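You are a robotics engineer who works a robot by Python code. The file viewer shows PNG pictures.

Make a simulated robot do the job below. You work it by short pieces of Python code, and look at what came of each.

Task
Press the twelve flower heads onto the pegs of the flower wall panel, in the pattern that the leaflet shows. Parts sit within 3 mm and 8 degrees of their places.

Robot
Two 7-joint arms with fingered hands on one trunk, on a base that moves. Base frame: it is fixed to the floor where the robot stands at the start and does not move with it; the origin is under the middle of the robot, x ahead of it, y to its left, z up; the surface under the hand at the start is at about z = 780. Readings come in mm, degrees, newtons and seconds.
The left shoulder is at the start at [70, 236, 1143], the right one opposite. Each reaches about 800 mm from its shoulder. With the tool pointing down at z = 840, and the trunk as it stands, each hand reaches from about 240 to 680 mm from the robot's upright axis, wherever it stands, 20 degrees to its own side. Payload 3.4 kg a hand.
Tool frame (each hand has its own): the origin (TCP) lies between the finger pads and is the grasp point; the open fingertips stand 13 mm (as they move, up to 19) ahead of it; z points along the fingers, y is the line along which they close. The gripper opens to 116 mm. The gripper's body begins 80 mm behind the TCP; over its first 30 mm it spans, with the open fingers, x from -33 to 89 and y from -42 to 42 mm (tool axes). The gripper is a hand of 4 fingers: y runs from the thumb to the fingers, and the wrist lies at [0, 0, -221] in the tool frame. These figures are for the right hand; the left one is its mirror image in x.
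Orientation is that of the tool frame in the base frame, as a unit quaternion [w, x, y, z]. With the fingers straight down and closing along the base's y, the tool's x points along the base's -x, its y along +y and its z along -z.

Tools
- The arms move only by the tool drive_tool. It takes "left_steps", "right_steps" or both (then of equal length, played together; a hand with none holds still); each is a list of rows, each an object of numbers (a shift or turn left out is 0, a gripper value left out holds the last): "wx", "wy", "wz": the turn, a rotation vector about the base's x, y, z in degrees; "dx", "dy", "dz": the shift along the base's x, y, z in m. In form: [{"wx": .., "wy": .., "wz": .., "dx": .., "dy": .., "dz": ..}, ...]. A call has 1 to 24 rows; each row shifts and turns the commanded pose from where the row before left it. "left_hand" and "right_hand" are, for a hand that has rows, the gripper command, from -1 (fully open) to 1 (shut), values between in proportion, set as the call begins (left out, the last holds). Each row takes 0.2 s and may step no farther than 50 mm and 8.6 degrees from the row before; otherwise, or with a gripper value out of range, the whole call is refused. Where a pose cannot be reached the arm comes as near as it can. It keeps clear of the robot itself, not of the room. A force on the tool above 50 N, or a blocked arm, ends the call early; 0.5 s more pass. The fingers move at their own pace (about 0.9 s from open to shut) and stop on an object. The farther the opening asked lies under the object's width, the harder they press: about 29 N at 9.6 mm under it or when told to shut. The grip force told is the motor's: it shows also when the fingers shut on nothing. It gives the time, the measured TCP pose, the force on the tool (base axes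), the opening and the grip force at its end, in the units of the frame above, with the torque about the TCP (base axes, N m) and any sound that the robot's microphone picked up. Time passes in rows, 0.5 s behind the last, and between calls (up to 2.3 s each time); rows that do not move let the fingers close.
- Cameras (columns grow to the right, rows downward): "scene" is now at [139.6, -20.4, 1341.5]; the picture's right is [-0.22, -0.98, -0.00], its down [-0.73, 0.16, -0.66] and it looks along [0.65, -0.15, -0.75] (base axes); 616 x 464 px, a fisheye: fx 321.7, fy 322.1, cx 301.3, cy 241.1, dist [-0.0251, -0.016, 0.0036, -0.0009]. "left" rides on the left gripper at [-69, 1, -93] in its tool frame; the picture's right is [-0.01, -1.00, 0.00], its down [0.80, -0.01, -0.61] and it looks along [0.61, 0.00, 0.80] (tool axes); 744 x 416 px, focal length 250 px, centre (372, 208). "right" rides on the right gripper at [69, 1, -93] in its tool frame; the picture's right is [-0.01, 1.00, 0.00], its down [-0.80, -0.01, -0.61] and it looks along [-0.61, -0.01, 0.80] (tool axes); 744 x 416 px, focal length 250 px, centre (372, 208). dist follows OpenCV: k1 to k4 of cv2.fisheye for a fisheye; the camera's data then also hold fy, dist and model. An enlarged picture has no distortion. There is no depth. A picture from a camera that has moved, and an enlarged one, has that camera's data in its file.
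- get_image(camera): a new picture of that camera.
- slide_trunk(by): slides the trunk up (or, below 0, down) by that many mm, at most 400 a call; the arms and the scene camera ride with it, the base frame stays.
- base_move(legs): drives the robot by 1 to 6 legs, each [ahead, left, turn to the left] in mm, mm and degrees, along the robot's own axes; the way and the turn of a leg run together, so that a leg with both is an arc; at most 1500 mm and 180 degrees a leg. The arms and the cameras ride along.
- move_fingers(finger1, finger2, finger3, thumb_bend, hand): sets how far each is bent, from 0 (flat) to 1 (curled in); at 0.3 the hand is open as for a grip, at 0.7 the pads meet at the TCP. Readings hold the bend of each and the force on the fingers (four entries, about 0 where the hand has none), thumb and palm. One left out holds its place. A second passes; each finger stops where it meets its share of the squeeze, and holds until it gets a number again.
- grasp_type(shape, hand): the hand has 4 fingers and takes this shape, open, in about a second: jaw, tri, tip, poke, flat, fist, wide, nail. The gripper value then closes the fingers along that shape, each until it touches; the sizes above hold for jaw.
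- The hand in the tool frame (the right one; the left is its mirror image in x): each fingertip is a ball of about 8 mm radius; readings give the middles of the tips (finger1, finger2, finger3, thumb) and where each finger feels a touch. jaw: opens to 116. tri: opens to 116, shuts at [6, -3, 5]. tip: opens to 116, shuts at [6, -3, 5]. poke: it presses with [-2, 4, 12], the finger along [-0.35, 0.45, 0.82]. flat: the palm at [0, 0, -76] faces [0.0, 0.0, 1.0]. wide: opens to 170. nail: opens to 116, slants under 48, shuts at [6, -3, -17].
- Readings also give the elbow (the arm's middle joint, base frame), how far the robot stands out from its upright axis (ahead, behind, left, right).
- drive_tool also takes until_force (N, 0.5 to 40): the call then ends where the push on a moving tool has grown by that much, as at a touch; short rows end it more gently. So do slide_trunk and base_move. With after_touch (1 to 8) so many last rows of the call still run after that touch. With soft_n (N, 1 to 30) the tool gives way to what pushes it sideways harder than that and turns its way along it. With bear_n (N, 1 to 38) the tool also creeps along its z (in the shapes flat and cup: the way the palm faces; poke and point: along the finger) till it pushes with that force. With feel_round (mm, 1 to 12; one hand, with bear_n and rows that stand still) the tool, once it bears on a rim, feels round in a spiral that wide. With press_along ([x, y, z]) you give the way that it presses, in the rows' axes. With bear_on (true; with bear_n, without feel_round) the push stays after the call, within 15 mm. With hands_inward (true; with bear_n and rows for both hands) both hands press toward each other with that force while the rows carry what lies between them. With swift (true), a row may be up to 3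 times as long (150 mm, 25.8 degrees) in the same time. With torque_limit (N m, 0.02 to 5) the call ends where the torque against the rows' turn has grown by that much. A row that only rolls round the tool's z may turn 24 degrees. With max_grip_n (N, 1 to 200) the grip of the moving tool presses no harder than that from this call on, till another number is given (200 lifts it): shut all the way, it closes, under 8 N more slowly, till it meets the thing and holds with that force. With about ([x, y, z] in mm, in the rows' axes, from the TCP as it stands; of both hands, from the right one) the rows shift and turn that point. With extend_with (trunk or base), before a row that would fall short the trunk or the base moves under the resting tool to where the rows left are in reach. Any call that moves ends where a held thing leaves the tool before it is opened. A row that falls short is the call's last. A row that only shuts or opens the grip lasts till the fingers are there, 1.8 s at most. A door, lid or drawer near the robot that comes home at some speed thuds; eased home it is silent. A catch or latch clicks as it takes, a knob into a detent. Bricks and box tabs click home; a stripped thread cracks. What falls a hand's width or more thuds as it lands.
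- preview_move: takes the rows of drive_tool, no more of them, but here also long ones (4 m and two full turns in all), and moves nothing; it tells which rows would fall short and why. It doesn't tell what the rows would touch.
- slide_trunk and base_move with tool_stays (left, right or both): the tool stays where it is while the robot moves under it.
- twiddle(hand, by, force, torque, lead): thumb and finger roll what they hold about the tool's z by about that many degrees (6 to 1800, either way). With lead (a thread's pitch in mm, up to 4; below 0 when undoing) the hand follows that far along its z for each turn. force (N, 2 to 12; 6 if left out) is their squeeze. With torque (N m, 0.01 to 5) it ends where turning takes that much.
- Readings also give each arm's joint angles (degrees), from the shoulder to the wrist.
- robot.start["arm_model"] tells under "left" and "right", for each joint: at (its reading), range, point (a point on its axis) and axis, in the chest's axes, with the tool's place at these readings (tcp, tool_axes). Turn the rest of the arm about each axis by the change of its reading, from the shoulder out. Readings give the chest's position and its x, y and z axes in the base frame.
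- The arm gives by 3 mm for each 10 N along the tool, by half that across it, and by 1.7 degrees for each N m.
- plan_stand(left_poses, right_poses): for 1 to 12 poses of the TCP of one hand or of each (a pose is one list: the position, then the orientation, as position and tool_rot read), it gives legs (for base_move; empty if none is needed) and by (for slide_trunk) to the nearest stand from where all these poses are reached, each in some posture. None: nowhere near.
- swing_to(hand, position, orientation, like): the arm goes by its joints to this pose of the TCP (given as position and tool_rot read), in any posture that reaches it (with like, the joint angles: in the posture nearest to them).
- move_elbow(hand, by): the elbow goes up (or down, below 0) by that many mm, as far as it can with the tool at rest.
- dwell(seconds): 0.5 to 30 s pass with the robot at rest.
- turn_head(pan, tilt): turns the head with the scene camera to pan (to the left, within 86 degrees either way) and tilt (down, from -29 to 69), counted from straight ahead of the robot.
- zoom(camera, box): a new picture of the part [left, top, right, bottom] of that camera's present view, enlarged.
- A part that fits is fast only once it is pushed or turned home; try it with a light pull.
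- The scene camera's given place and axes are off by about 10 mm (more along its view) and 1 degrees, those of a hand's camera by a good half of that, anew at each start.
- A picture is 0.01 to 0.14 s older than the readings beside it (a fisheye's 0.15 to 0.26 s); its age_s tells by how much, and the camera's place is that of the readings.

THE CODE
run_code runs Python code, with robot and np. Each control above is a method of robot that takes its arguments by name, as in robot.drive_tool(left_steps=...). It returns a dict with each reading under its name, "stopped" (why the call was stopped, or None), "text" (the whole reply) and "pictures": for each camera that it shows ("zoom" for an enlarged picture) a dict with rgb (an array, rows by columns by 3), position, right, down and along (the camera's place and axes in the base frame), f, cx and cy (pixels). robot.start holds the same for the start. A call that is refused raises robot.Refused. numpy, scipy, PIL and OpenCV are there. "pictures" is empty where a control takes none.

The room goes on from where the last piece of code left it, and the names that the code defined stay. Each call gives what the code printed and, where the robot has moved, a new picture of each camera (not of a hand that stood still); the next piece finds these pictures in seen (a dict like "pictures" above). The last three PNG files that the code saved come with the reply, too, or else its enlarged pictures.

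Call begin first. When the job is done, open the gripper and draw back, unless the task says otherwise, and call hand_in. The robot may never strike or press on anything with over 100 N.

Request:
begin()

```text
The code runs in /workdir/runs/start0.
clock: 0.0
left_position: [426.5, 84.7, 1102.7]
left_tool_rot: [0.001, 0.001, 1.0, 0.001]
left_force: [0.1, -0.2, -0.3]
left_ft_torque: [-0.02, 0.0, -0.01]
left_width: 115.8
left_grip_force: 0.1
left_shape: jaw
left_bend: [0.3, 0.3, 0.3, 0.3]
left_finger forces: [0.0, 0.0, 0.1, 0.0, 0.0, 0.0]
left_fingertips: [[-19.1, 66.0, 5.7], [18.9, 65.8, 4.4], [18.9, -65.9, 4.8], [-18.5, -65.9, 4.9]]
left_joint angles: [98.4, 27.6, -67.4, 97.2, -78.5, 114.9, -16.4]
left_elbow: [320.3, 339.1, 1192.1]
right_position: [387.3, -275.1, 1107.0]
right_tool_rot: [0.0, 0.001, 1.0, 0.0]
right_force: [-0.2, -0.7, 0.9]
right_ft_torque: [-0.02, 0.01, -0.01]
right_width: 116.1
right_grip_force: 0.0
right_shape: jaw
right_bend: [0.3, 0.3, 0.3, 0.3]
right_finger forces: [0.1, 0.0, 0.1, 0.1, 0.1, 0.0]
right_fingertips: [[19.6, 66.0, 5.0], [-19.2, 66.1, 4.4], [-18.1, -65.6, 5.0], [18.6, -66.0, 4.8]]
right_joint angles: [-14.1, 125.7, 35.8, 113.0, 128.4, -91.1, -50.8]
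right_elbow: [135.3, -451.7, 1304.8]
trunk travel left (down, up): [-650.0, 290.0]
robot x, y, heading: [-0.7, 0.1, 0.1]
stands out: [523.0, 263.0, 409.0, 527.0]
chest position: [3.3, -0.7, 1142.5]
chest axes: [[1.0, 0.0, -0.0025], [0.0, 1.0, 0.0007], [0.0025, -0.0007, 1.0]]
head pan, tilt: [-12.7, 48.4]
at 0 s; pictures: scene, right, left
```

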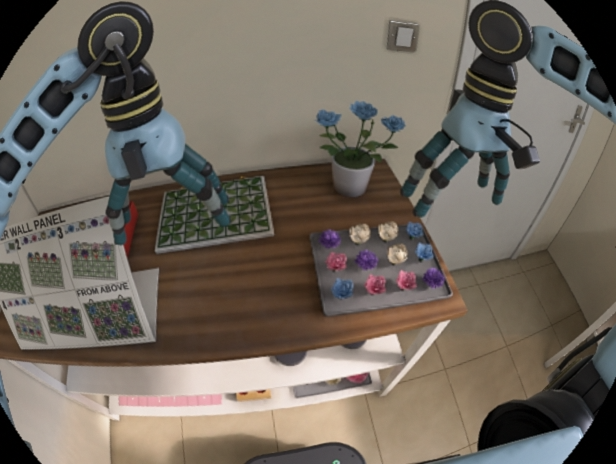

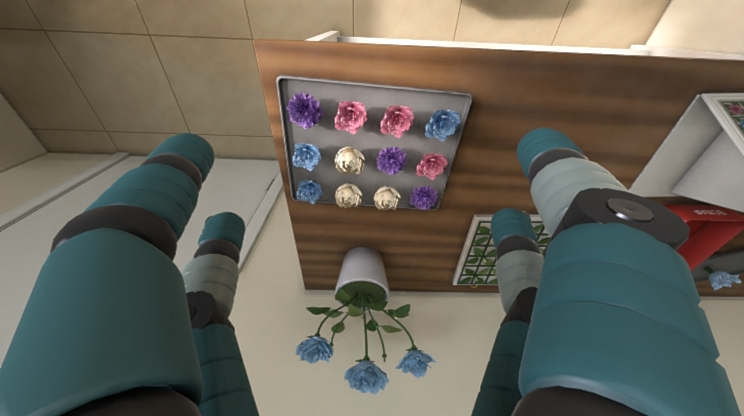

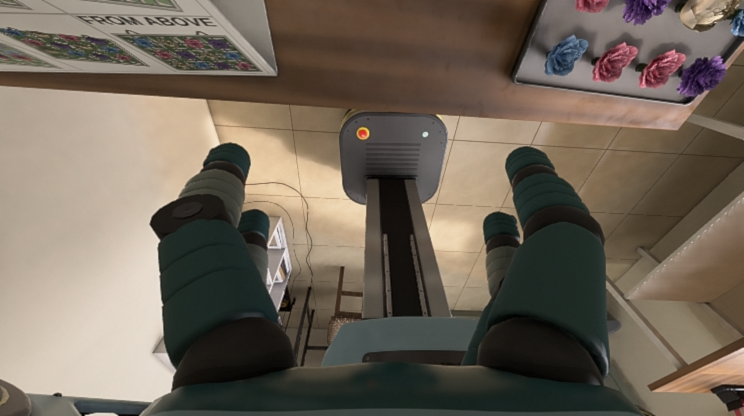

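```python
from PIL import Image
import time
print(robot.start.keys())
print(robot.start["arm_model"])
for k,v in robot.start['pictures'].items():
    print(k,{a:b for a,b in v.items() if a!='rgb'})
def save(p,name):
    Image.fromarray(np.asarray(p['rgb']).astype(np.uint8)).save(name)
z=robot.zoom(camera='scene',box=[0,200,170,360]); save(z['pictures']['zoom'],'a.png')
z=robot.zoom(camera='scene',box=[145,160,285,265]); save(z['pictures']['zoom'],'b.png')
z=robot.zoom(camera='scene',box=[300,200,470,325]); save(z['pictures']['zoom'],'c.png')
print(z['text'])
print({a:b for a,b in z['pictures']['zoom'].items() if a!='rgb'})
```

```text
dict_keys(['stopped', 'text', 'clock', 'left_position', 'left_tool_rot', 'left_force', 'left_ft_torque', 'left_width', 'left_grip_force', 'left_shape', 'left_bend', 'left_finger forces', 'left_fingertips', 'left_joint angles', 'left_elbow', 'right_position', 'right_tool_rot', 'right_force', 'right_ft_torque', 'right_width', 'right_grip_force', 'right_shape', 'right_bend', 'right_finger forces', 'right_fingertips', 'right_joint angles', 'right_elbow', 'trunk travel left (down, up)', 'robot x, y, heading', 'stands out', 'chest position', 'chest axes', 'head pan, tilt', 'pictures', 'arm_model'])
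{'left': {'at': [98.41, 27.61, -67.45, 97.17, -78.47, 114.95, -16.42], 'range': [[-66.0, 170.0], [-23.0, 147.0], [-147.0, 147.0], [2.0, 144.0], [-164.0, 164.0], [-115.0, 115.0], [-172.0, 172.0]], 'point': [[67.2, 170.0, 0.1], [67.2, 236.9, 0.1], [139.1, 274.9, 10.9], [317.3, 340.2, 48.8], [368.3, 266.0, 95.2], [420.7, 86.6, 182.7], [421.0, 86.6, 127.7]], 'axis': [[0.0, -1.0, 0.0007], [-0.1487, 0.0007, 0.9889], [-0.8763, -0.4636, -0.1314], [0.3131, -0.3405, -0.8866], [-0.2541, 0.8695, -0.4236], [0.9592, 0.2826, 0.0047], [-0.0051, 0.0007, 1.0]], 'slides': [False, False, False, False, False, False, False], 'tcp': [421.8, 86.4, -38.8], 'tool_axes': [[-1.0, 0.0, -0.0051], [0.0, 1.0, -0.0007], [0.0051, -0.0007, -1.0]]}, 'right': {'at': [-14.12, 125.65, 35.76, 113.04, 128.44, -91.09, -50.79], 'range': [[-66.0, 170.0], [-23.0, 147.0], [-147.0, 147.0], [2.0, 144.0], [-164.0, 164.0], [-115.0, 115.0], [-172.0, 172.0]], 'point': [[67.2, -168.4, 0.4], [67.2, -235.3, 0.4], [78.7, -301.9, 46.9], [131.6, -447.7, 162.8], [220.7, -403.9, 182.9], [380.6, -273.6, 187.4], [380.9, -273.7, 132.4]], 'axis': [[0.0, -1.0, 0.0007], [-0.9704, 0.0002, 0.2416], [0.1408, -0.8122, 0.5661], [-0.4078, 0.4735, 0.7807], [0.7751, 0.6315, 0.0218], [0.6316, -0.7753, 0.0038], [0.0046, -0.0011, -1.0]], 'slides': [False, False, False, False, False, False, False], 'tcp': [381.7, -273.8, -34.0], 'tool_axes': [[-1.0, 0.0007, -0.0046], [0.0007, 1.0, -0.0011], [0.0046, -0.0011, -1.0]]}}
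scene {'position': array([ 139.6,  -20.4, 1341.5]), 'right': array([-2.197e-01, -9.756e-01, -1.000e-04]), 'down': array([-0.7314,  0.1648, -0.6618]), 'along': array([ 0.6456, -0.1453, -0.7497]), 'f': 321.7, 'cx': 301.3, 'cy': 241.1, 'fy': 322.1, 'dist': array([-0.0251, -0.016 ,  0.0036, -0.0009]), 'model': 'fisheye', 'age_s': 0.184}
right {'position': array([ 317.1, -274.5, 1198.9]), 'right': array([ 8.8e-03,  1.0e+00, -1.0e-04]), 'down': array([ 0.7957, -0.0069,  0.6056]), 'along': array([ 0.6056, -0.0055, -0.7958]), 'f': 250.3, 'cx': 372.0, 'cy': 208.0, 'age_s': 0.044}
left {'position': array([ 495.4,   85.9, 1194.6]), 'right': array([ 8.8e-03, -1.0e+00, -7.0e-04]), 'down': array([-0.7946, -0.0074,  0.6071]), 'along': array([-0.6071, -0.0048, -0.7946]), 'f': 250.3, 'cx': 372.0, 'cy': 208.0, 'age_s': 0.034}
3.16 times; it has an f, cx and cy of its own
{'position': array([ 139.6,  -20.4, 1341.5]), 'right': array([-2.197e-01, -9.756e-01, -1.000e-04]), 'down': array([-0.7314,  0.1648, -0.6618]), 'along': array([ 0.6456, -0.1453, -0.7497]), 'f': 1016.8, 'cx': 3.9, 'cy': 228.6, 'age_s': 0.184}
at 0 s; pictures: a.png, b.png, c.png
```

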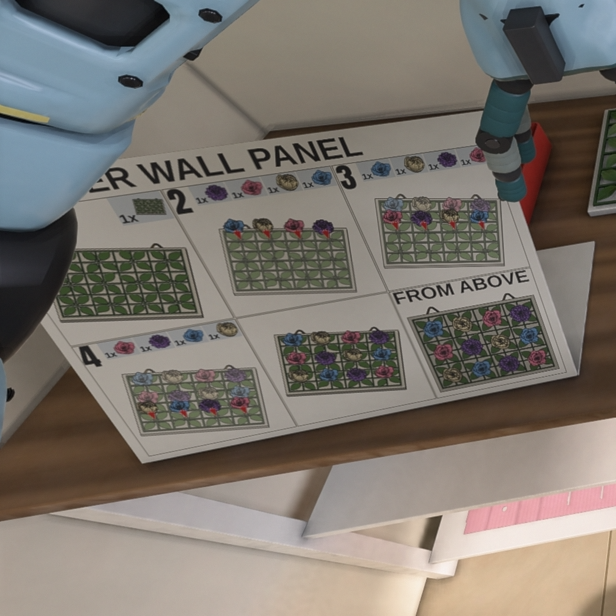

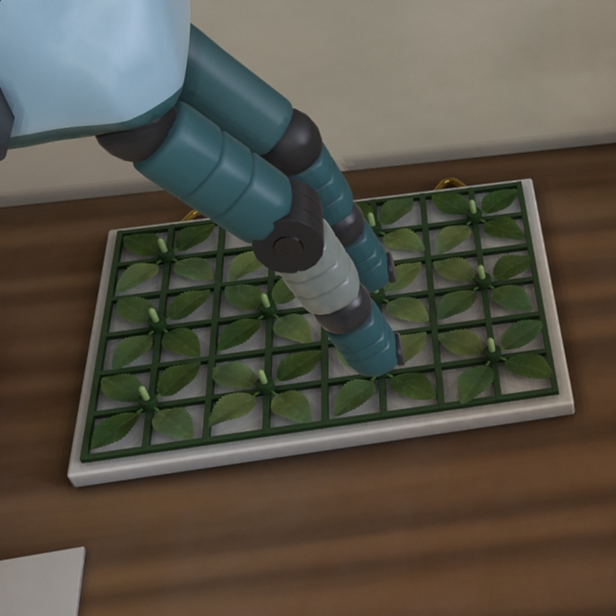

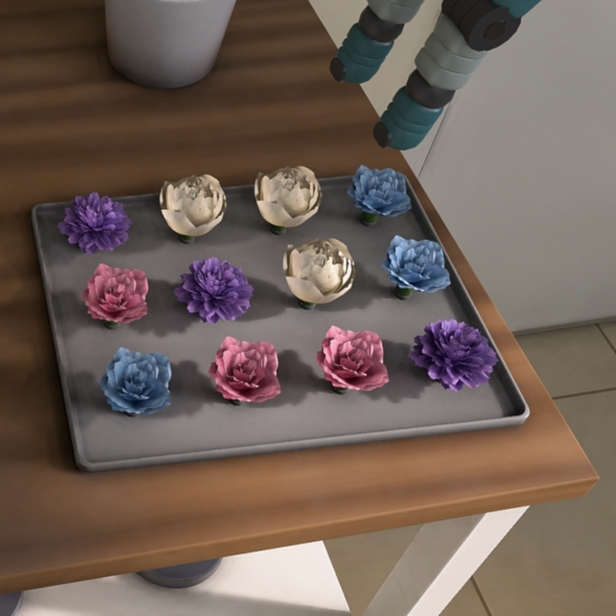

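```python
z=robot.zoom(camera='scene',box=[75,275,160,350]); save(z['pictures']['zoom'],'a.png')
z=robot.zoom(camera='scene',box=[15,215,135,300]); save(z['pictures']['zoom'],'b.png')
z=robot.zoom(camera='scene',box=[0,285,100,355]); save(z['pictures']['zoom'],'c.png')
```

```text
at 0 s; pictures: a.png, b.png, c.png
```

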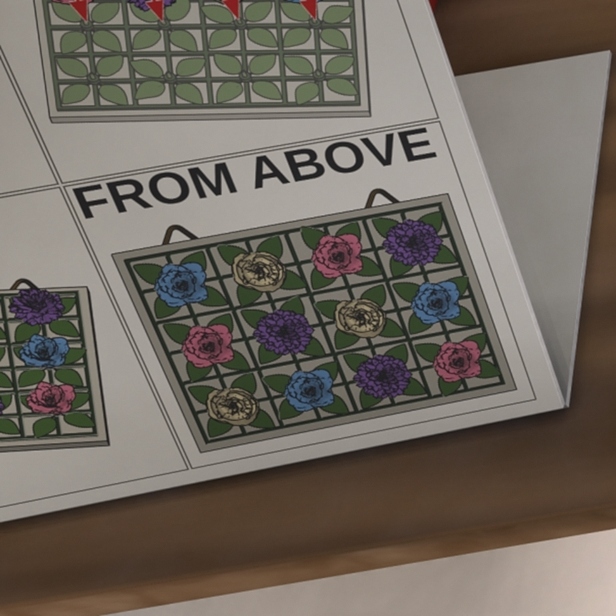

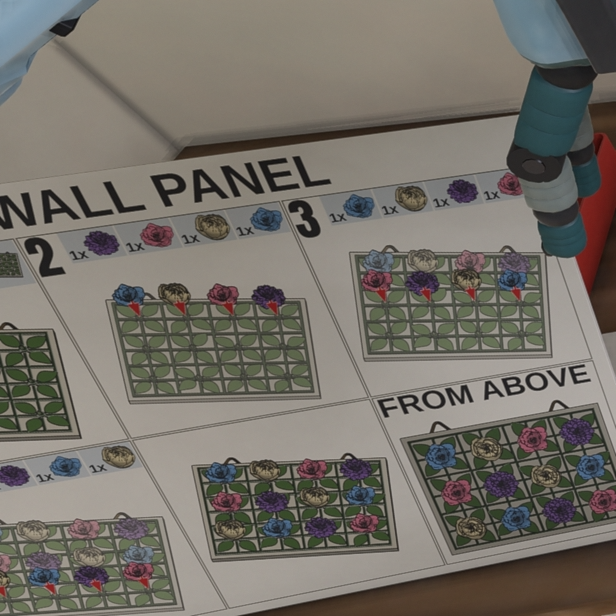

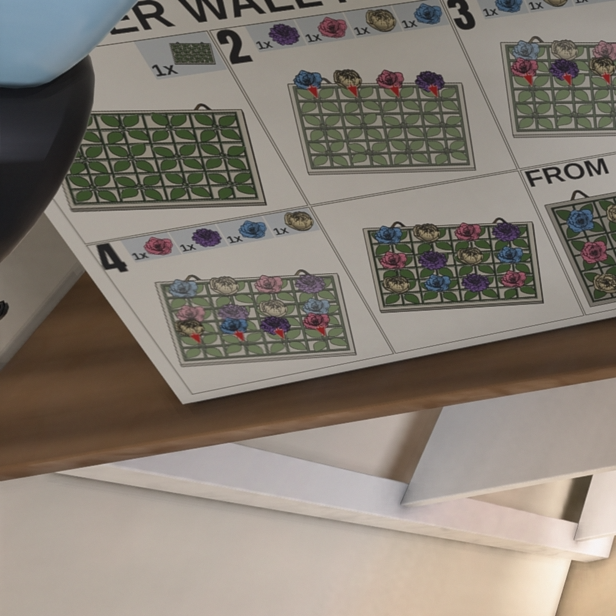

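```python
import cv2
from scipy.spatial.transform import Rotation as Rot
np.set_printoptions(precision=2,suppress=True,linewidth=160)
def ray(p,u,v):
    if p.get('model')=='fisheye':
        K=np.array([[p['f'],0,p['cx']],[0,p['fy'],p['cy']],[0,0,1]])
        x,y=cv2.fisheye.undistortPoints(np.array([[[u,v]]],float),K,np.array(p['dist'],float))[0,0]
    else:
        x=(u-p['cx'])/p['f']; y=(v-p['cy'])/p['f']
    d=np.array(p['along'])+x*np.array(p['right'])+y*np.array(p['down'])
    return np.array(p['position'],float),d/np.linalg.norm(d)
def onz(p,u,v,z):
    o,d=ray(p,u,v); return o+d*(z-o[2])/d[2]
def proj(p,X):
    d=np.array(X,float)-np.array(p['position'])
    c=np.array([d@p['right'],d@p['down'],d@p['along']])
    if p.get('model')=='fisheye':
        K=np.array([[p['f'],0,p['cx']],[0,p['fy'],p['cy']],[0,0,1]])
        return cv2.fisheye.distortPoints(np.array([[c[:2]/c[2]]]),K,np.array(p['dist'],float))[0,0]
    return np.array([p['cx']+p['f']*c[0]/c[2],p['cy']+p['f']*c[1]/c[2]])
def tri(rays):
    A=np.zeros((3,3));b=np.zeros(3)
    for o,d in rays:
        M=np.eye(3)-np.outer(d,d);A+=M;b+=M@o
    X=np.linalg.solve(A,b)
    return X,[np.linalg.norm((np.eye(3)-np.outer(d,d))@(X-o)) for o,d in rays]
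S=robot.start['pictures']['scene'];Rr=robot.start['pictures']['right']
for n,uv in dict(tableFR=(466,309),tableFL=(20,360),tableBR=(383,160),panelFL=(156,254),panelFR=(273,236),panelBR=(265,177),panelBL=(165,189),trayFL=(325,315),trayFR=(452,297),trayBL=(311,233),pot=(351,192),leafFR=(156,342),leafBR=(159,269),red=(128,255)).items():
    print(n,onz(S,*uv,780))
for a,b in [((343,289),(442,124)),((376,284),(396,121)),((407,280),(350,116)),((434,277),(304,109)),((330,238),(424,197)),((414,230),(309,191))]:
    print(tri([ray(S,*a),ray(Rr,*b)]))
z=robot.zoom(camera='right',box=[270,65,480,220]); save(z['pictures']['zoom'],'a.png')
z=robot.zoom(camera='left',box=[530,0,744,120]); save(z['pictures']['zoom'],'b.png')
```

```text
tableFR [ 352.73 -435.16  780.  ]
tableFL [397.05 624.89 780.  ]
tableBR [ 901.6  -458.62  780.  ]
panelFL [659.94 223.89 780.  ]
panelFR [653.56 -67.38 780.  ]
panelBR [887.01 -81.09 780.  ]
panelBL [914.16 221.55 780.  ]
trayFL [ 423.62 -132.16  780.  ]
trayFR [ 390.96 -416.01  780.  ]
trayBL [ 643.13 -157.42  780.  ]
pot [ 768.26 -301.7   780.  ]
leafFR [424.63 213.5  780.  ]
leafBR [611.54 212.47 780.  ]
red [673.31 304.66 780.  ]
(array([ 444.93, -171.18,  827.39]), [np.float64(1.0484053059558964), np.float64(1.0484053059560752)])
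(array([ 441.18, -239.3 ,  824.98]), [np.float64(1.5788504504695806), np.float64(1.5788504504697247)])
(array([ 434.14, -306.94,  823.82]), [np.float64(2.1846230366805677), np.float64(2.1846230366805433)])
(array([ 425.99, -372.65,  820.39]), [np.float64(4.041397008043974), np.float64(4.041397008043886)])
(array([ 577.  , -182.58,  826.77]), [np.float64(0.7349015037014782), np.float64(0.734901503701267)])
(array([ 573.43, -394.15,  808.73]), [np.float64(0.20271160075564157), np.float64(0.20271160075537903)])
at 0 s; pictures: a.png, b.png
```

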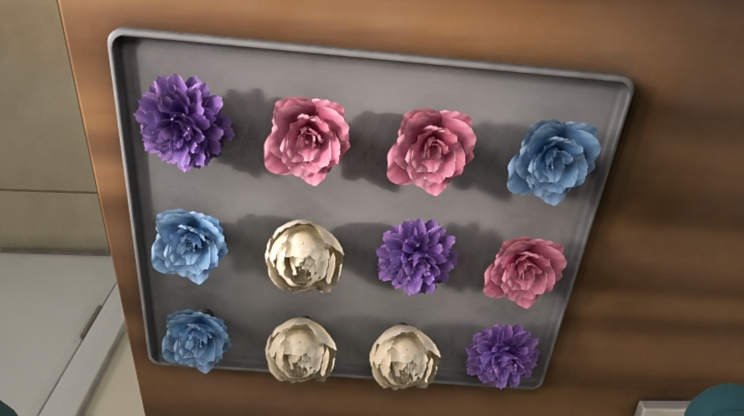

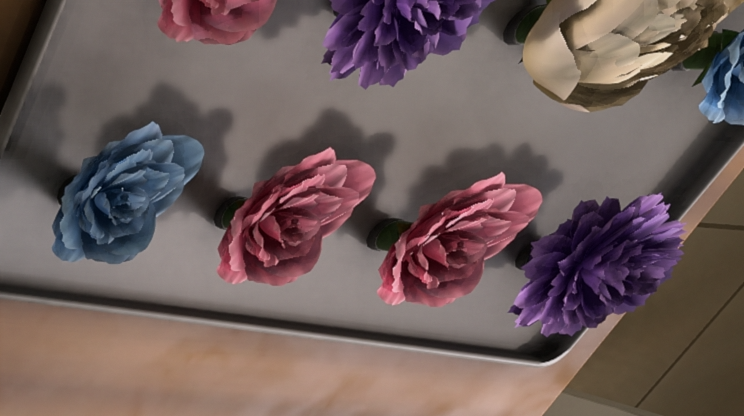

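```python
r=robot.turn_head(pan=0,tilt=69); print(r['text'])
S2=robot.get_image(camera='scene')['pictures']['scene']; save(S2,'a.png')
r=robot.turn_head(pan=35,tilt=40)
S3=robot.get_image(camera='scene')['pictures']['scene']; save(S3,'b.png')
print(robot.plan_stand(right_poses=[[840,180,830,0,0,1,0],[840,-30,830,0,0,1,0]])['text'])
```

```text
clock: 1.2
left_position: [426.1, 84.6, 1102.9]
left_tool_rot: [0.001, 0.001, 1.0, 0.002]
left_force: [0.4, -0.5, 0.8]
left_ft_torque: [0.03, 0.01, 0.0]
left_width: 115.8
left_grip_force: 0.0
left_shape: jaw
left_bend: [0.3, 0.3, 0.3, 0.3]
left_finger forces: [0.0, 0.0, 0.0, 0.0, 0.1, 0.1]
left_fingertips: [[-19.1, 66.0, 5.7], [18.9, 65.8, 4.4], [18.9, -65.9, 4.8], [-18.5, -65.9, 4.9]]
left_joint angles: [98.4, 27.6, -67.4, 97.2, -78.4, 115.0, -16.3]
left_elbow: [318.5, 335.5, 1191.8]
right_position: [387.0, -274.9, 1106.7]
right_tool_rot: [-0.001, 0.001, 1.0, 0.001]
right_force: [-0.1, -0.9, 0.0]
right_ft_torque: [0.0, -0.02, -0.04]
right_width: 116.1
right_grip_force: 0.0
right_shape: jaw
right_bend: [0.3, 0.3, 0.3, 0.3]
right_finger forces: [0.0, 0.1, 0.1, 0.0, 0.0, 0.0]
right_fingertips: [[19.6, 66.0, 5.0], [-19.2, 66.1, 4.4], [-18.1, -65.6, 5.0], [18.6, -66.0, 4.8]]
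right_joint angles: [-14.1, 125.6, 35.8, 113.1, 128.5, -91.1, -50.8]
right_elbow: [135.3, -451.7, 1304.8]
trunk travel left (down, up): [-650.0, 290.0]
robot x, y, heading: [-0.7, 0.1, 0.1]
stands out: [522.0, 263.0, 409.0, 527.0]
chest position: [3.3, -0.7, 1142.5]
chest axes: [[1.0, 0.0, -0.0025], [0.0, 1.0, 0.0007], [0.0025, -0.0007, 1.0]]
head pan, tilt: [-0.1, 68.7]
legs: [[75.0, 75.0, 0.0], [0.0, 0.0, 60.0]]
by: -100.0
at 3 s; pictures: scene, a.png, b.png
```

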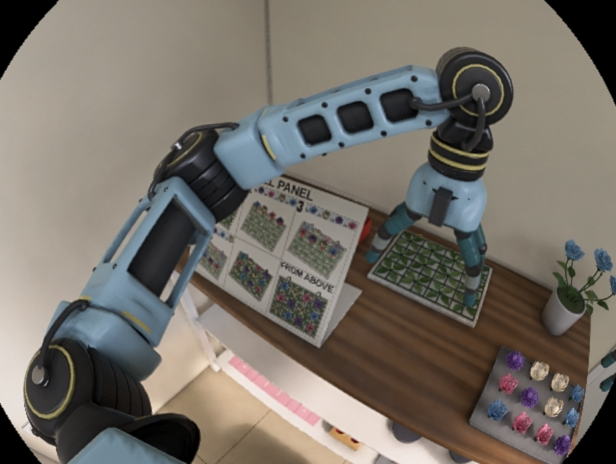

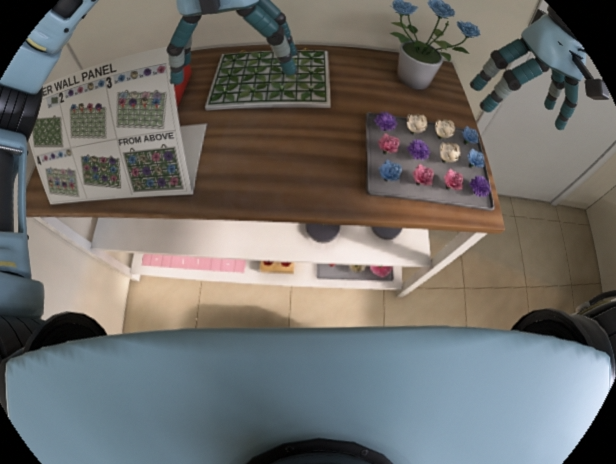

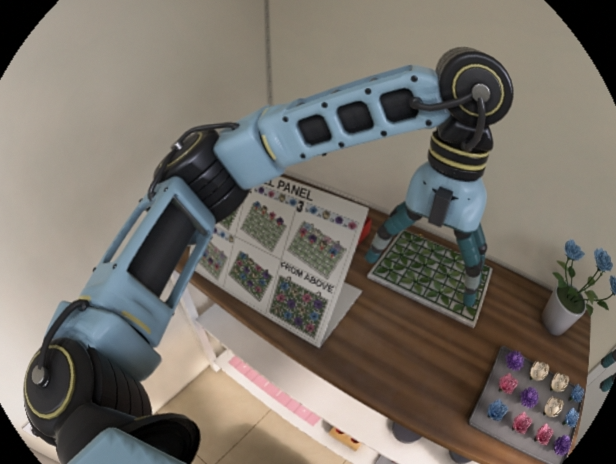

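```python
L=robot.start['pictures']['left']
for zz in (100,200,250,300):
    print(zz,[onz(L,*uv,zz)[:2] for uv in [(392,111),(340,140),(447,140),(342,195),(440,198),(350,118)]])
print('floor legs',onz(S2,400,295,0),onz(S2,133,280,0),onz(S,381,395,0))
for zz in (100,150,200): print('lowshelf',zz,onz(S2,270,281,zz),onz(S2,140,274,zz),onz(S2,400,286,zz))
for zz in (400,450,500): print('mid',zz,onz(S2,270,260,zz),onz(S2,93,248,zz),onz(S2,430,265,zz))
print('table edge',onz(S2,270,217,780),onz(S2,503,228,780),onz(S2,40,212,780))
print('leaf top right',tri([ray(S2,168,49),ray(S3,369,205)]))
print('leaf bottom right',tri([ray(S2,193,193),ray(S3,320,346),ray(L,277,75)]))
print(S2['position'],S3['position'])
print(onz(S2,300,326,1180))
```

```text
100 [array([178.2 ,  -1.08]), array([ 47.78, 228.57]), array([  52.21, -259.03]), array([-255.78,  238.87]), array([-270.33, -283.19]), array([147.23, 178.58])]
200 [array([207.18,   6.87]), array([ 88.67, 215.54]), array([  92.7 , -227.51]), array([-187.16,  224.9 ]), array([-200.37, -249.47]), array([179.04, 170.11])]
250 [array([221.67,  10.84]), array([109.12, 209.02]), array([ 112.94, -211.76]), array([-152.84,  217.91]), array([-165.4 , -232.61]), array([194.94, 165.88])]
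300 [array([236.16,  14.82]), array([129.56, 202.51]), array([ 133.18, -196.  ]), array([-118.53,  210.92]), array([-130.42, -215.76]), array([210.85, 161.64])]
floor legs [ 374.94 -424.66    0.  ] [431.47 784.69   0.  ] [ 373.78 -418.88    0.  ]
lowshelf 100 [418.97 121.01 100.  ] [435.5  692.42 100.  ] [ 391.94 -395.49  100.  ]
lowshelf 150 [406.44 115.98 150.  ] [422.3  663.88 150.  ] [ 380.53 -379.25  150.  ]
lowshelf 200 [393.92 110.96 200.  ] [409.09 635.33 200.  ] [ 369.12 -363.02  200.  ]
mid 400 [408.61  92.59 400.  ] [444.36 747.58 400.  ] [ 387.36 -406.36  400.  ]
mid 450 [392.55  87.47 450.  ] [426.34 706.66 450.  ] [ 372.45 -384.21  450.  ]
mid 500 [376.48  82.35 500.  ] [408.32 665.73 500.  ] [ 357.55 -362.06  500.  ]
table edge [369.61  56.46 780.  ] [ 350.65 -431.77  780.  ] [402.86 663.71 780.  ]
leaf top right (array([651.49, 255.14, 989.56]), [np.float64(8.904072198610915), np.float64(8.904072198610976)])
leaf bottom right (array([428.1 , 218.83, 788.41]), [np.float64(8.75441298055355), np.float64(6.726688678137705), np.float64(4.621697186258022)])
[ 114.7   -1.1 1314.7] [ 132.6   54.4 1355.3]
[ 128.96   -0.5  1180.  ]
at 3 s; pictures: none, as the robot has not moved
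```

```python
def q2R(q): return Rot.from_quat([q[1],q[2],q[3],q[0]])
def R2q(R):
    q=R.as_quat(); return [float(q[3]),float(q[0]),float(q[1]),float(q[2])]
DOWN=q2R([0,0,1,0])
def yawR(a): return Rot.from_euler('z',a,degrees=True)*DOWN
last=r
def upd(r):
    global last
    if 'right_position' in r: last=r
    return r
def pose(h,r=None):
    r=r or last
    return np.array(r[h+'_position'],float),q2R(r[h+'_tool_rot'])
def mkrows(dp,rv,step=30,astep=6,nmin=1):
    n=max(nmin,int(np.ceil(np.linalg.norm(dp)/step)),int(np.ceil(np.linalg.norm(rv)/astep)))
    return [dict(dx=float(dp[0]/n/1000),dy=float(dp[1]/n/1000),dz=float(dp[2]/n/1000),wx=float(rv[0]/n),wy=float(rv[1]/n),wz=float(rv[2]/n)) for _ in range(n)]
def brief(r,h='right'):
    p,R=pose(h,r)
    print(h,'pos',p,'rot',(R*DOWN.inv()).as_rotvec(degrees=True),'F',r[h+'_force'],'w',r[h+'_width'],'g',r[h+'_grip_force'],'stop',r['stopped'])
def extra(r):
    keys=[k for k in r.keys()]
    return [l for l in r['text'].split('\n') if not any(l.startswith(k+':') for k in robot.start.keys())]
def move(h,dp=(0,0,0),rv=(0,0,0),step=30,astep=6,nmin=1,quiet=False,**kw):
    rows=mkrows(np.array(dp,float),np.array(rv,float),step,astep,nmin)
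    while rows:
        r=upd(robot.drive_tool(**{h+'_steps':rows[:24]},**kw)); rows=rows[24:]
        if r['stopped']: break
    if not quiet or r['stopped']:
        brief(r,h); e=extra(r)
        if e: print(e)
    return r
def goto(h,p=None,R=None,**kw):
    p0,R0=pose(h)
    dp=np.zeros(3) if p is None else np.array(p,float)-p0
    rv=np.zeros(3) if R is None else (R*R0.inv()).as_rotvec(degrees=True)
    return move(h,dp,rv,**kw)
def prev(h,p=None,R=None):
    p0,R0=pose(h)
    dp=np.zeros(3) if p is None else np.array(p,float)-p0
    rv=np.zeros(3) if R is None else (R*R0.inv()).as_rotvec(degrees=True)
    rows=mkrows(dp,rv,50,8)
    return robot.preview_move(**{h+'_steps':rows[:24]})['text']
print(prev('left',[380,330,1120]))
r=goto('left',[380,330,1120])
r=upd(robot.turn_head(pan=5,tilt=40))
S4=robot.get_image(camera='scene')['pictures']['scene']
c=proj(S4,[770,70,795]);print(c)
Z4=robot.zoom(camera='scene',box=[c[0]-75,c[1]-60,c[0]+75,c[1]+60])['pictures']['zoom']; save(Z4,'a.png')
print(r['text'])
```

```text
every row is in reach
left fingertips at the last pose, as now bent (base frame): [[398.0, 397.0, 1115.0], [360.0, 397.0, 1115.0], [360.0, 265.0, 1115.0], [398.0, 265.0, 1115.0]]
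left pos [ 379.5  332.2 1119. ] rot [ 0.    0.   -0.11] F [-0.2, 0.2, 0.2] w 115.8 g 0.2 stop None
["left joints allow a turn about the tool's z of: [120.0, -220.0]"]
[298.84 251.81]
clock: 6.4
left_position: [379.3, 332.7, 1119.4]
left_tool_rot: [0.0, 0.001, 1.0, 0.001]
left_force: [-0.8, -0.4, 0.8]
left_ft_torque: [-0.01, 0.01, 0.01]
left_width: 115.8
left_grip_force: 0.0
left_shape: jaw
left_bend: [0.3, 0.3, 0.3, 0.3]
left_finger forces: [0.0, 0.1, 0.0, 0.1, 0.0, 0.0]
left_fingertips: [[-19.1, 66.0, 5.7], [18.9, 65.8, 4.4], [18.9, -65.9, 4.8], [-18.5, -65.9, 4.9]]
left_joint angles: [123.6, 73.4, -90.9, 110.0, -68.9, 115.6, -48.6]
left_elbow: [158.6, 491.3, 1203.2]
right_position: [387.7, -273.2, 1105.9]
right_tool_rot: [-0.001, 0.001, 1.0, 0.0]
right_force: [0.5, 0.3, -0.1]
right_ft_torque: [0.0, 0.03, -0.02]
right_width: 116.1
right_grip_force: 0.0
right_shape: jaw
right_bend: [0.3, 0.3, 0.3, 0.3]
right_finger forces: [0.0, 0.0, 0.0, 0.0, 0.0, 0.0]
right_fingertips: [[19.6, 66.0, 5.0], [-19.2, 66.1, 4.4], [-18.1, -65.6, 5.0], [18.6, -66.0, 4.8]]
right_joint angles: [-14.3, 125.7, 35.7, 113.0, 128.4, -91.0, -50.8]
right_elbow: [136.2, -446.0, 1306.2]
trunk travel left (down, up): [-650.0, 290.0]
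robot x, y, heading: [-0.7, 0.1, 0.1]
stands out: [476.0, 263.0, 555.0, 526.0]
chest position: [2.6, 0.6, 1143.1]
chest axes: [[1.0, 0.0, -0.0019], [0.0, 1.0, -0.0002], [0.0019, 0.0002, 1.0]]
head pan, tilt: [5.0, 39.9]
at 6 s; pictures: scene, left, a.png
```

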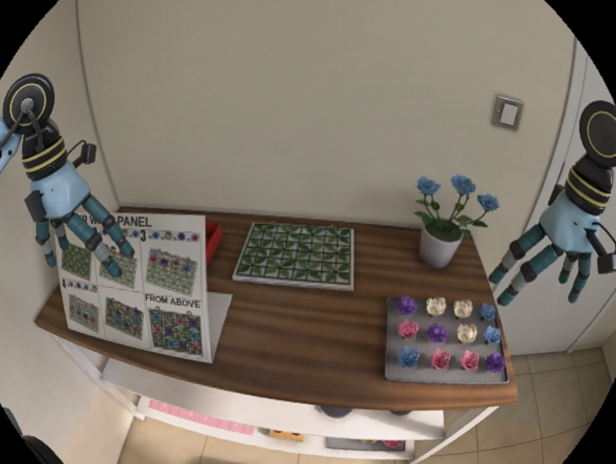

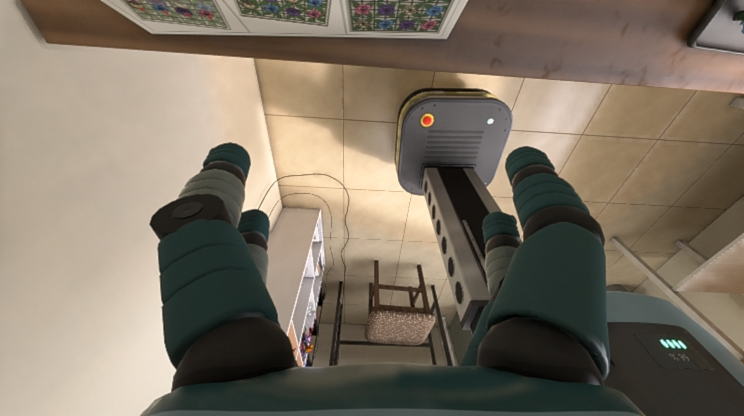

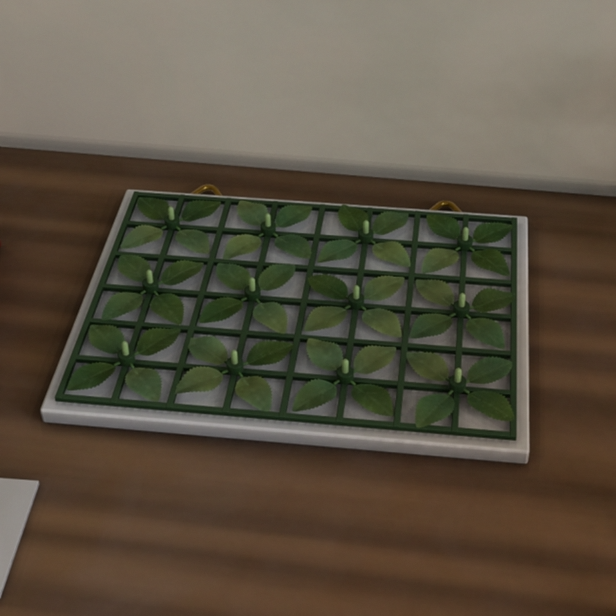

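```python
tips=[(170,208),(268,215),(366,221),(465,229),(149,271),(252,279),(356,287),(463,295),(124,342),(234,352),(345,360),(458,370)]
P0=np.array([onz(Z4,*t,812) for t in tips]);print(P0)
L2=seen['left']
print('estop',tri([ray(L,363,133),ray(L2,427,120)]),'led',tri([ray(L,425,134),ray(L2,490,121)]))
for zz in (60,100,150,200): print(zz,[onz(L2,*uv,zz)[:2] for uv in [(450,88),(396,150),(403,102),(412,92),(398,120)]])
AM=robot.start['arm_model']
def fk(h,q):
    m=AM[h]; R=np.eye(3); t=np.zeros(3); pts=[]
    for i in range(7):
        a=np.array(m['axis'][i],float);a/=np.linalg.norm(a);p=np.array(m['point'][i])
        pts.append(R@p+t)
        Ri=Rot.from_rotvec(a*np.radians(q[i]-m['at'][i])).as_matrix()
        t=t+R@(p-Ri@p);R=R@Ri
    return R@np.array(m['tcp'])+t,R@np.array(m['tool_axes']).T,pts
from scipy.optimize import least_squares
def ik(h,p,R,stand,q0=None,tries=8):
    bx,by,th,cz=stand
    Rb=Rot.from_euler('z',th,degrees=True).as_matrix()
    pc=Rb.T@(np.array(p)-np.array([bx,by,cz]))-np.array([3,0,0]);Rc=Rb.T@R.as_matrix()
    rg=np.array(AM[h]['range']);mid=rg.mean(1);half=(rg[:,1]-rg[:,0])/2
    def f(q):
        a,B,_=fk(h,q)
        return np.r_[a-pc,200*Rot.from_matrix(B@Rc.T).as_rotvec(),0.5*((q-mid)/half)**3]
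    best=None
    for k in range(tries):
        s=np.clip(q0,rg[:,0]+1,rg[:,1]-1) if (k==0 and q0 is not None) else mid+half*np.random.uniform(-.7,.7,7)
        o=least_squares(f,s,bounds=(rg[:,0],rg[:,1]),max_nfev=60)
        if best is None or o.cost<best.cost:best=o
    return best.x,np.linalg.norm(best.fun[:6])
a,B,pts=fk('right',[0,20,0,2,0,0,0]);print(np.linalg.norm(pts[5]-pts[1]))
for e in (10,20,30,40,60,144):
    a,B,pts=fk('right',[0,20,0,e,0,0,0]);print(e,np.linalg.norm(pts[5]-pts[1]))
```

```text
[[844.03 174.65 812.  ]
 [842.14 105.32 812.  ]
 [841.4   36.99 812.  ]
 [838.51 -31.23 812.  ]
 [775.51 176.39 812.  ]
 [773.47 107.69 812.  ]
 [771.52  39.34 812.  ]
 [769.76 -29.95 812.  ]
 [707.24 178.95 812.  ]
 [704.42 109.92 812.  ]
 [703.44  41.58 812.  ]
 [700.86 -27.03 812.  ]]
estop (array([133.2 , 118.36, 239.73]), [np.float64(1.0026296188574861), np.float64(1.0026296188573265)]) led (array([ 133.24, -123.34,  245.12]), [np.float64(1.1893147980110816), np.float64(1.1893147980110554)])
60 [array([209.22,  -0.24]), array([-74.09, 210.36]), array([151.13, 194.61]), array([192.15, 159.45]), array([ 72.7 , 210.95])]
100 [array([217.52,  11.33]), array([-55.96, 214.63]), array([161.44, 199.43]), array([201.05, 165.48]), array([ 85.74, 215.2 ])]
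150 [array([227.9,  25.8]), array([-33.29, 219.97]), array([174.34, 205.45]), array([212.17, 173.03]), array([102.03, 220.52])]
200 [array([238.28,  40.27]), array([-10.63, 225.31]), array([187.24, 211.47]), array([223.29, 180.58]), array([118.33, 225.83])]
577.9053869293908
10 579.7959638887395
20 578.1976843404836
30 572.2107577579534
40 561.8811240714964
60 528.5437638105004
144 234.5155058541029
at 6 s; pictures: none, as the robot has not moved
```

```python
T=[(844,175,835),(838,-31,835),(701,-27,835),(707,179,835),(577,-182,815),(565,-388,815),(426,-373,815),(445,-171,815)]
q0=np.array(last['right_joint angles'])
for st in [(92,150,50,1143),(92,150,50,1080),(92,130,40,1100),(92,100,60,1100)]:
    print(st)
    for t in T:
        q,e=ik('right',t,DOWN,st,q0,tries=4)
        a,B,pts=fk('right',q)
        Rb=Rot.from_euler('z',st[2],degrees=True).as_matrix()
        print('  ',t,q.round(0),round(e,1),'elbow',(Rb@pts[3]+np.array([st[0],st[1],st[3]])).round(0))
print('plant',[tri([ray(S4,*a),ray(Rr,*b)]) for a,b in [((429,186),(415,362)),((462,185),(366,376)),((488,202),(314,349))]])
```

```text
(92, 150, 50, 1143)
   (844, 175, 835) [ 50.  54. -30.  50.  57. -94. -57.] 0.0 elbow [ 574.   28. 1052.]
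   (838, -31, 835) [ 30.  87. -44.  57.  96. -76. -72.] 0.0 elbow [ 546.  -98. 1124.]
   (701, -27, 835) [ 42. 116. -76. 104. 103. -57. -53.] 0.0 elbow [ 476. -161. 1217.]
   (707, 179, 835) [-38. 111.  10.  99. 104. -59. -26.] 0.0 elbow [ 564.  -48. 1207.]
   (577, -182, 815) [119.  41. 106. 113.  81.  50.  -7.] 0.0 elbow [ 577.   53. 1228.]
   (565, -388, 815) [ -27.  102. -112.   65.   60.   60.    2.] 0.0 elbow [ 527. -122. 1177.]
   (426, -373, 815) [ 78.  79. 118.  89.  92.  73. -29.] 0.1 elbow [ 540. -108. 1125.]
   (445, -171, 815) [-23. 134. -99. 134.  86.  29. -42.] 0.0 elbow [ 522.  -42. 1300.]
(92, 150, 50, 1080)
   (844, 175, 835) [ 94.   9. 102.  54.  79.  82.  78.] 0.0 elbow [ 541.  207. 1093.]
   (838, -31, 835) [  3.  94. -15.  60. 100. -82. -71.] 0.0 elbow [ 542. -105. 1095.]
   (701, -27, 835) [119.  11. 110. 106.  67.  60.  34.] 0.0 elbow [ 528.  179. 1198.]
   (707, 179, 835) [-23. 108.   7. 101. 103. -71. -26.] 0.0 elbow [ 553.  -71. 1149.]
   (577, -182, 815) [ 95.  30.  98. 117.  91.  79.  -7.] 0.0 elbow [ 582.  115. 1095.]
   (565, -388, 815) [ -24.  110. -119.   69.   58.   65.    2.] 0.0 elbow [ 529. -109. 1149.]
   (426, -373, 815) [ -34.  107. -124.   92.   76.   69.  -28.] 0.0 elbow [ 533. -109. 1136.]
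   (445, -171, 815) [116.  37.  90. 138.  88.  64. -35.] 0.0 elbow [ 575.   67. 1169.]
(92, 130, 40, 1100)
   (844, 175, 835) [ 85.  33. -90.  22. -89.  85. 119.] 0.0 elbow [ 562.   53. 1080.]
   (838, -31, 835) [ 91.  16. 102.  52.  82.  81.  63.] 0.0 elbow [ 556.   80. 1100.]
   (701, -27, 835) [ -4. 116. -26. 102. -67.  58. 130.] 0.0 elbow [ 481. -179. 1208.]
   (707, 179, 835) [ 82.  63. -87.  89. -94.  86. 156.] 0.0 elbow [ 557.  -88. 1081.]
   (577, -182, 815) [ 54. 134. -89. 120. 100. -56. -66.] 0.0 elbow [ 330. -261. 1201.]
   (565, -388, 815) [  59.  133. -104.   83.  119.  -59. -111.] 0.0 elbow [ 323. -269. 1180.]
   (426, -373, 815) [ -25.  127. -107.  106.   59.   47.  -22.] 0.0 elbow [ 486. -152. 1234.]
   (445, -171, 815) [ 10. 147. -90. 141. -58.  13.  98.] 21.5 elbow [ 377. -164. 1311.]
(92, 100, 60, 1100)
   (844, 175, 835) [ 50.  72. -41.  59.  75. -92. -49.] 0.0 elbow [ 596.   -7. 1051.]
   (838, -31, 835) [  76.   33.   90.   66.  -77.  -92. -129.] 0.0 elbow [ 583.  135. 1051.]
   (701, -27, 835) [ 111.   17.  106.  110. -104.  -63. -150.] 0.0 elbow [ 540.  195. 1186.]
   (707, 179, 835) [-27.  77.  28. 104.  79. -93. -22.] 0.0 elbow [ 564.  -93. 1048.]
   (577, -182, 815) [102.  40.  99. 120.  90.  71. -10.] 0.0 elbow [ 595.  102. 1137.]
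   (565, -388, 815) [117.  83.  79.  74.  82.  76.  -7.] 0.0 elbow [ 569.  -94. 1108.]
   (426, -373, 815) [114.  87.  78.  95.  90.  78. -32.] 0.0 elbow [ 560. -110. 1100.]
   (445, -171, 815) [ -34.  135. -107.  140.   85.   45.  -39.] 0.0 elbow [ 559.   12. 1249.]
plant [(array([ 734.03, -212.49, 1036.73]), [np.float64(1.235504374043625), np.float64(1.2355043740438145)]), (array([ 724.66, -285.4 , 1055.83]), [np.float64(3.8521728539324482), np.float64(3.8521728539323563)]), (array([ 729.49, -368.23, 1017.49]), [np.float64(3.083250894554945), np.float64(3.083250894554691)])]
at 6 s; pictures: none, as the robot has not moved
```

```python
RL=Rot.from_euler('x',-45,degrees=True)*yawR(90)
print(RL.as_matrix())
print(prev('left',[450,40,1080],yawR(90)))
r=goto('left',[450,40,1080],yawR(90))
print(r['left_joint angles'],r['left_elbow'])
print(prev('left',[470,-40,900],RL))
```

```text
[[-0.   -1.    0.  ]
 [-0.71  0.   -0.71]
 [ 0.71 -0.   -0.71]]
every row is in reach
left fingertips at the last pose, as now bent (base frame): [[384.0, 57.0, 1076.0], [384.0, 19.0, 1076.0], [516.0, 20.0, 1076.0], [516.0, 58.0, 1076.0]]
left pos [ 449.9   38.5 1081.3] rot [ 0.   -0.38 90.  ] F [0.5, 0.3, 0.5] w 115.8 g 0.0 stop None
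["left joints allow a turn about the tool's z of: [240.0, -130.0]"]
[122.2, 20.2, -101.1, 88.4, -60.4, 91.9, 65.7] [298.0, 305.9, 1280.3]
every row is in reach
left fingertips at the last pose, as now bent (base frame): [[404.0, -30.0, 883.0], [404.0, -57.0, 910.0], [536.0, -57.0, 910.0], [536.0, -30.0, 883.0]]
at 11 s; pictures: scene, left
```

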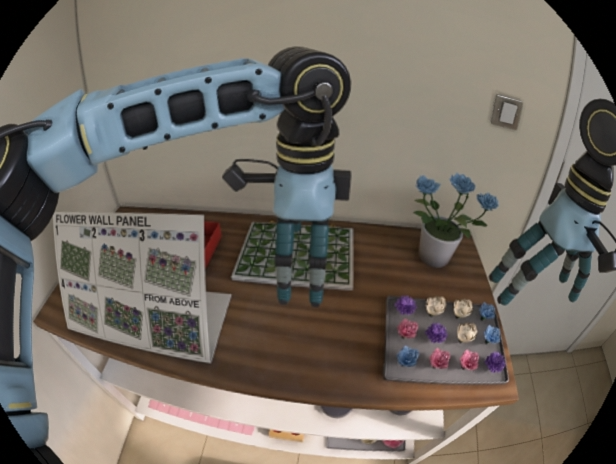

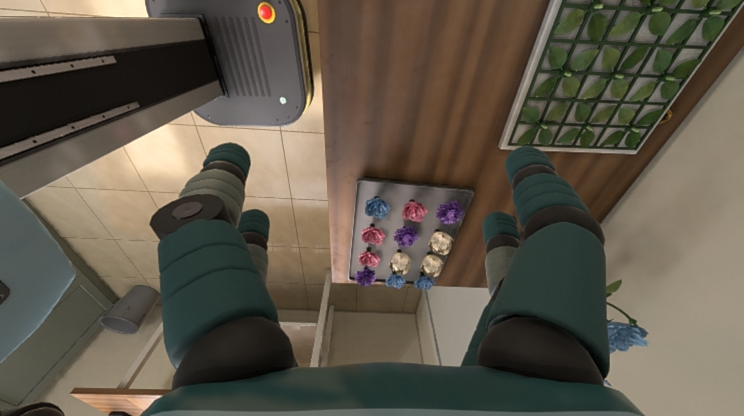

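```python
L3=seen['left']
r=goto('left',[480,-60,920],RL)
print(r['left_joint angles'],r['left_elbow'])
r=goto('left',[490,-80,850],RL,step=15)
print(r['left_joint angles'],r['left_elbow'])
def zoomat(cam,X,half,name=None,aspect=None):
    p=robot.get_image(camera=cam)['pictures'][cam]
    c=proj(p,X)
    H,W=np.asarray(p['rgb']).shape[:2]
    hv=half*(aspect or (1 if cam=='scene' else 416/744))
    b=[max(0,c[0]-half),max(0,c[1]-hv),min(W,c[0]+half),min(H,c[1]+hv)]
    z=robot.zoom(camera=cam,box=[float(x) for x in b])['pictures']['zoom']
    if name: save(z,name)
    return z
ZL=zoomat('left',[510,-176,805],125,'a.png')
```

```text
left pos [479.8 -57.2 917.1] rot [-35.24  35.24  84.91] F [0.6, -0.4, -0.3] w 115.8 g 0.1 stop None
["left joints allow a turn about the tool's z of: [220.0, -180.0]"]
[87.3, 31.3, -98.5, 94.3, -65.0, 42.0, 48.8] [317.2, 354.3, 1128.3]
left pos [489.1 -82.4 852.6] rot [-35.24  35.24  84.91] F [0.4, -0.6, -0.5] w 115.8 g 0.0 stop None
["left joints allow a turn about the tool's z of: [220.0, -190.0]"]
[79.5, 24.1, -99.8, 84.6, -66.4, 37.9, 43.4] [325.2, 323.5, 1095.7]
at 15 s; pictures: scene, left, a.png
```

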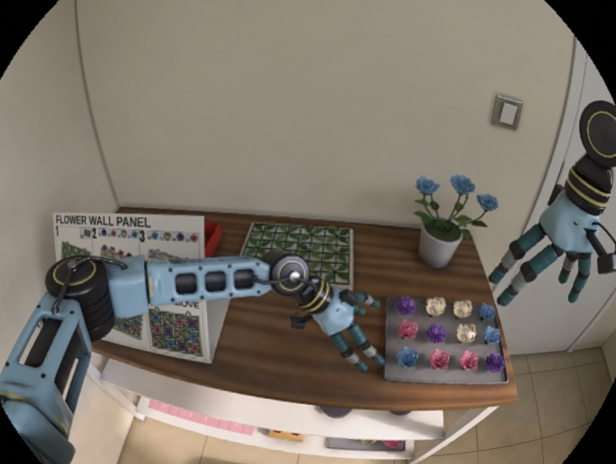

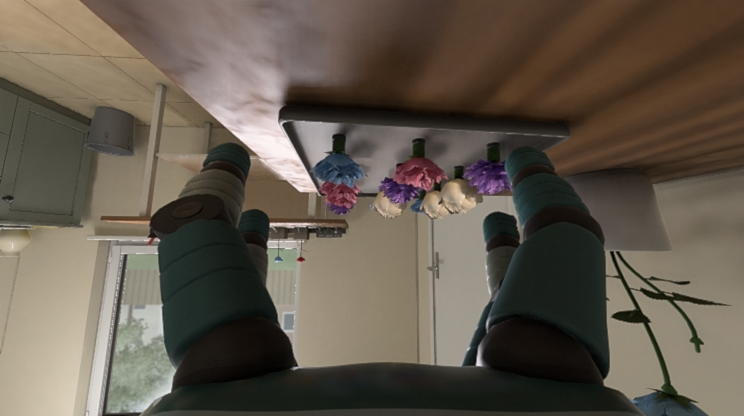

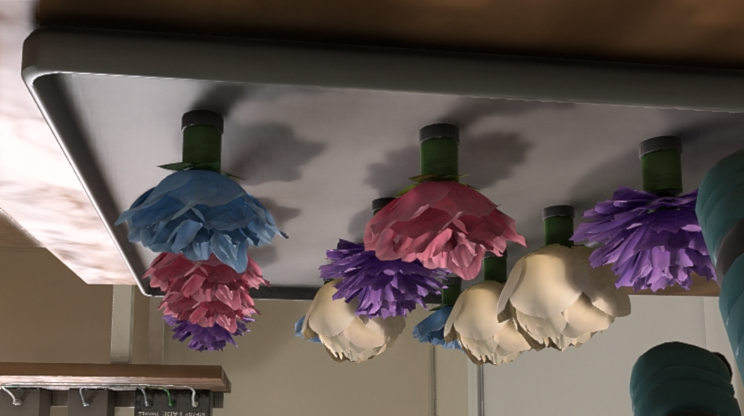

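```python
L4=seen['left']
def saver(p,name): Image.fromarray(np.asarray(p['rgb']).astype(np.uint8)[::-1,::-1]).save(name)
Za=robot.zoom(camera='left',box=[290,125,414,195])['pictures']['zoom'];saver(Za,'a.png')
Zb=robot.zoom(camera='left',box=[380,132,504,202])['pictures']['zoom'];saver(Zb,'b.png')
Zc=robot.zoom(camera='left',box=[400,150,524,220])['pictures']['zoom'];saver(Zc,'c.png')
print(Za['f'],Za['position'])
for a,b,c in [((377,208),(340,168),(442,124)),((414,211),(420,173),(431,166)),((449,212),(490,177),(424,197))]:
    print(tri([ray(L3,*a),ray(L4,*b),ray(Rr,*c)]))
```

```text
1487.3 [488.8  32.3 868.6]
(array([ 458.24, -166.95,  807.34]), [np.float64(2.114469591732425), np.float64(5.150596326310307), np.float64(7.219785506454028)])
(array([ 527.48, -173.14,  809.21]), [np.float64(1.1309691446550847), np.float64(3.22352662624407), np.float64(3.991660707007654)])
(array([ 591.11, -176.75,  810.29]), [np.float64(3.3314216578115734), np.float64(2.9386290507006945), np.float64(3.305918670703759)])
at 15 s; pictures: a.png, b.png, c.png
```

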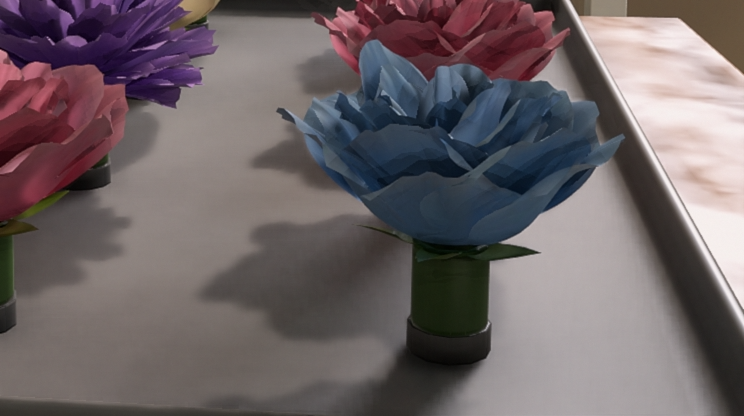

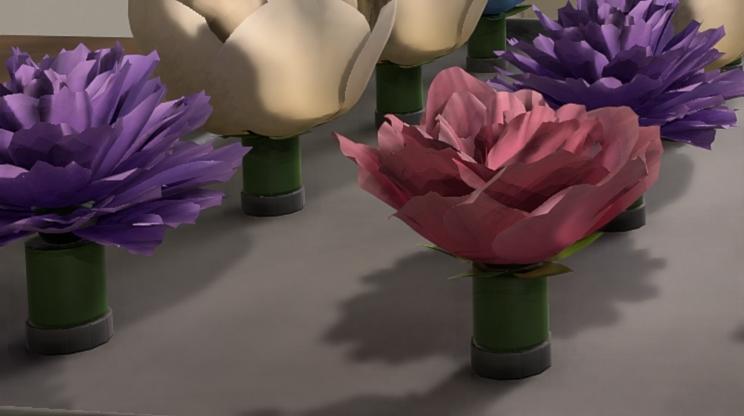

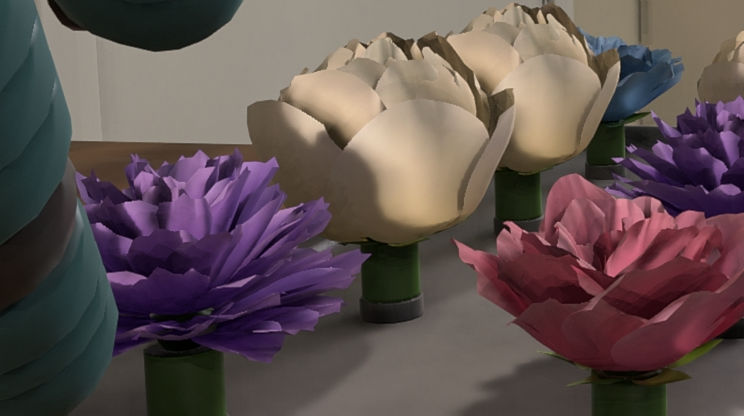

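```python
print('wall',onz(L2,256,60,0),onz(L2,275,200,0))
for zz in (0,500,800): print('shelf',zz,onz(L2,283,208,zz),onz(L2,321,209,zz))
print('chair',onz(L2,377,262,0),onz(L2,419,265,0), tri([ray(L2,377,262),ray(L,343,268)]))
print('shelf corner',tri([ray(L2,321,209),ray(L,284,217)]))
r=goto('left',[470,-20,960],RL)
r=goto('left',[440,100,1100],yawR(70))
r=goto('left',[330,300,1120],yawR(20))
print(r['left_joint angles'],r['left_elbow'],r['stands out'])
print(prev('right',[400,-200,1100]))
```

```text
wall [298.49 819.02   0.  ] [-425.56  903.91    0.  ]
shelf 0 [-485.36  868.76    0.  ] [-491.31  637.69    0.  ]
shelf 500 [-100.44  648.16  500.  ] [-103.94  512.33  500.  ]
shelf 800 [130.51 515.8  800.  ] [128.48 437.1  800.  ]
chair [-978.72  284.84    0.  ] [-1009.93   -26.61     0.  ] (array([-965.85,  285.49,    9.  ]), [np.float64(1.4998373733050183), np.float64(1.4998373733052897)])
shelf corner (array([-556.22,  657.72,  -80.43]), [np.float64(2.095366782373556), np.float64(2.0953667823734476)])
left pos [472.  -19.4 959.3] rot [-35.35  35.09  84.99] F [0.2, -0.2, 0.3] w 115.8 g 0.0 stop None
["left joints allow a turn about the tool's z of: [220.0, -170.0]"]
left pos [ 438.9   97.9 1100.4] rot [ 0.24  0.24 70.21] F [-0.5, -0.3, 0.2] w 115.8 g 0.1 stop None
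["left joints allow a turn about the tool's z of: [220.0, -150.0]"]
left pos [ 332.9  303.2 1121.2] rot [-0.35 -0.23 19.92] F [0.6, 0.2, 0.2] w 115.8 g 0.1 stop None
["left joints allow a turn about the tool's z of: [150.0, -190.0]"]
[122.0, 77.5, -85.0, 122.3, -62.9, 115.5, -18.7] [141.4, 496.0, 1195.6] [437.0, 263.0, 563.0, 526.0]
every row is in reach
right fingertips at the last pose, as now bent (base frame): [[379.0, -135.0, 1096.0], [417.0, -135.0, 1096.0], [417.0, -267.0, 1096.0], [379.0, -267.0, 1096.0]]
at 21 s; pictures: scene, left
```

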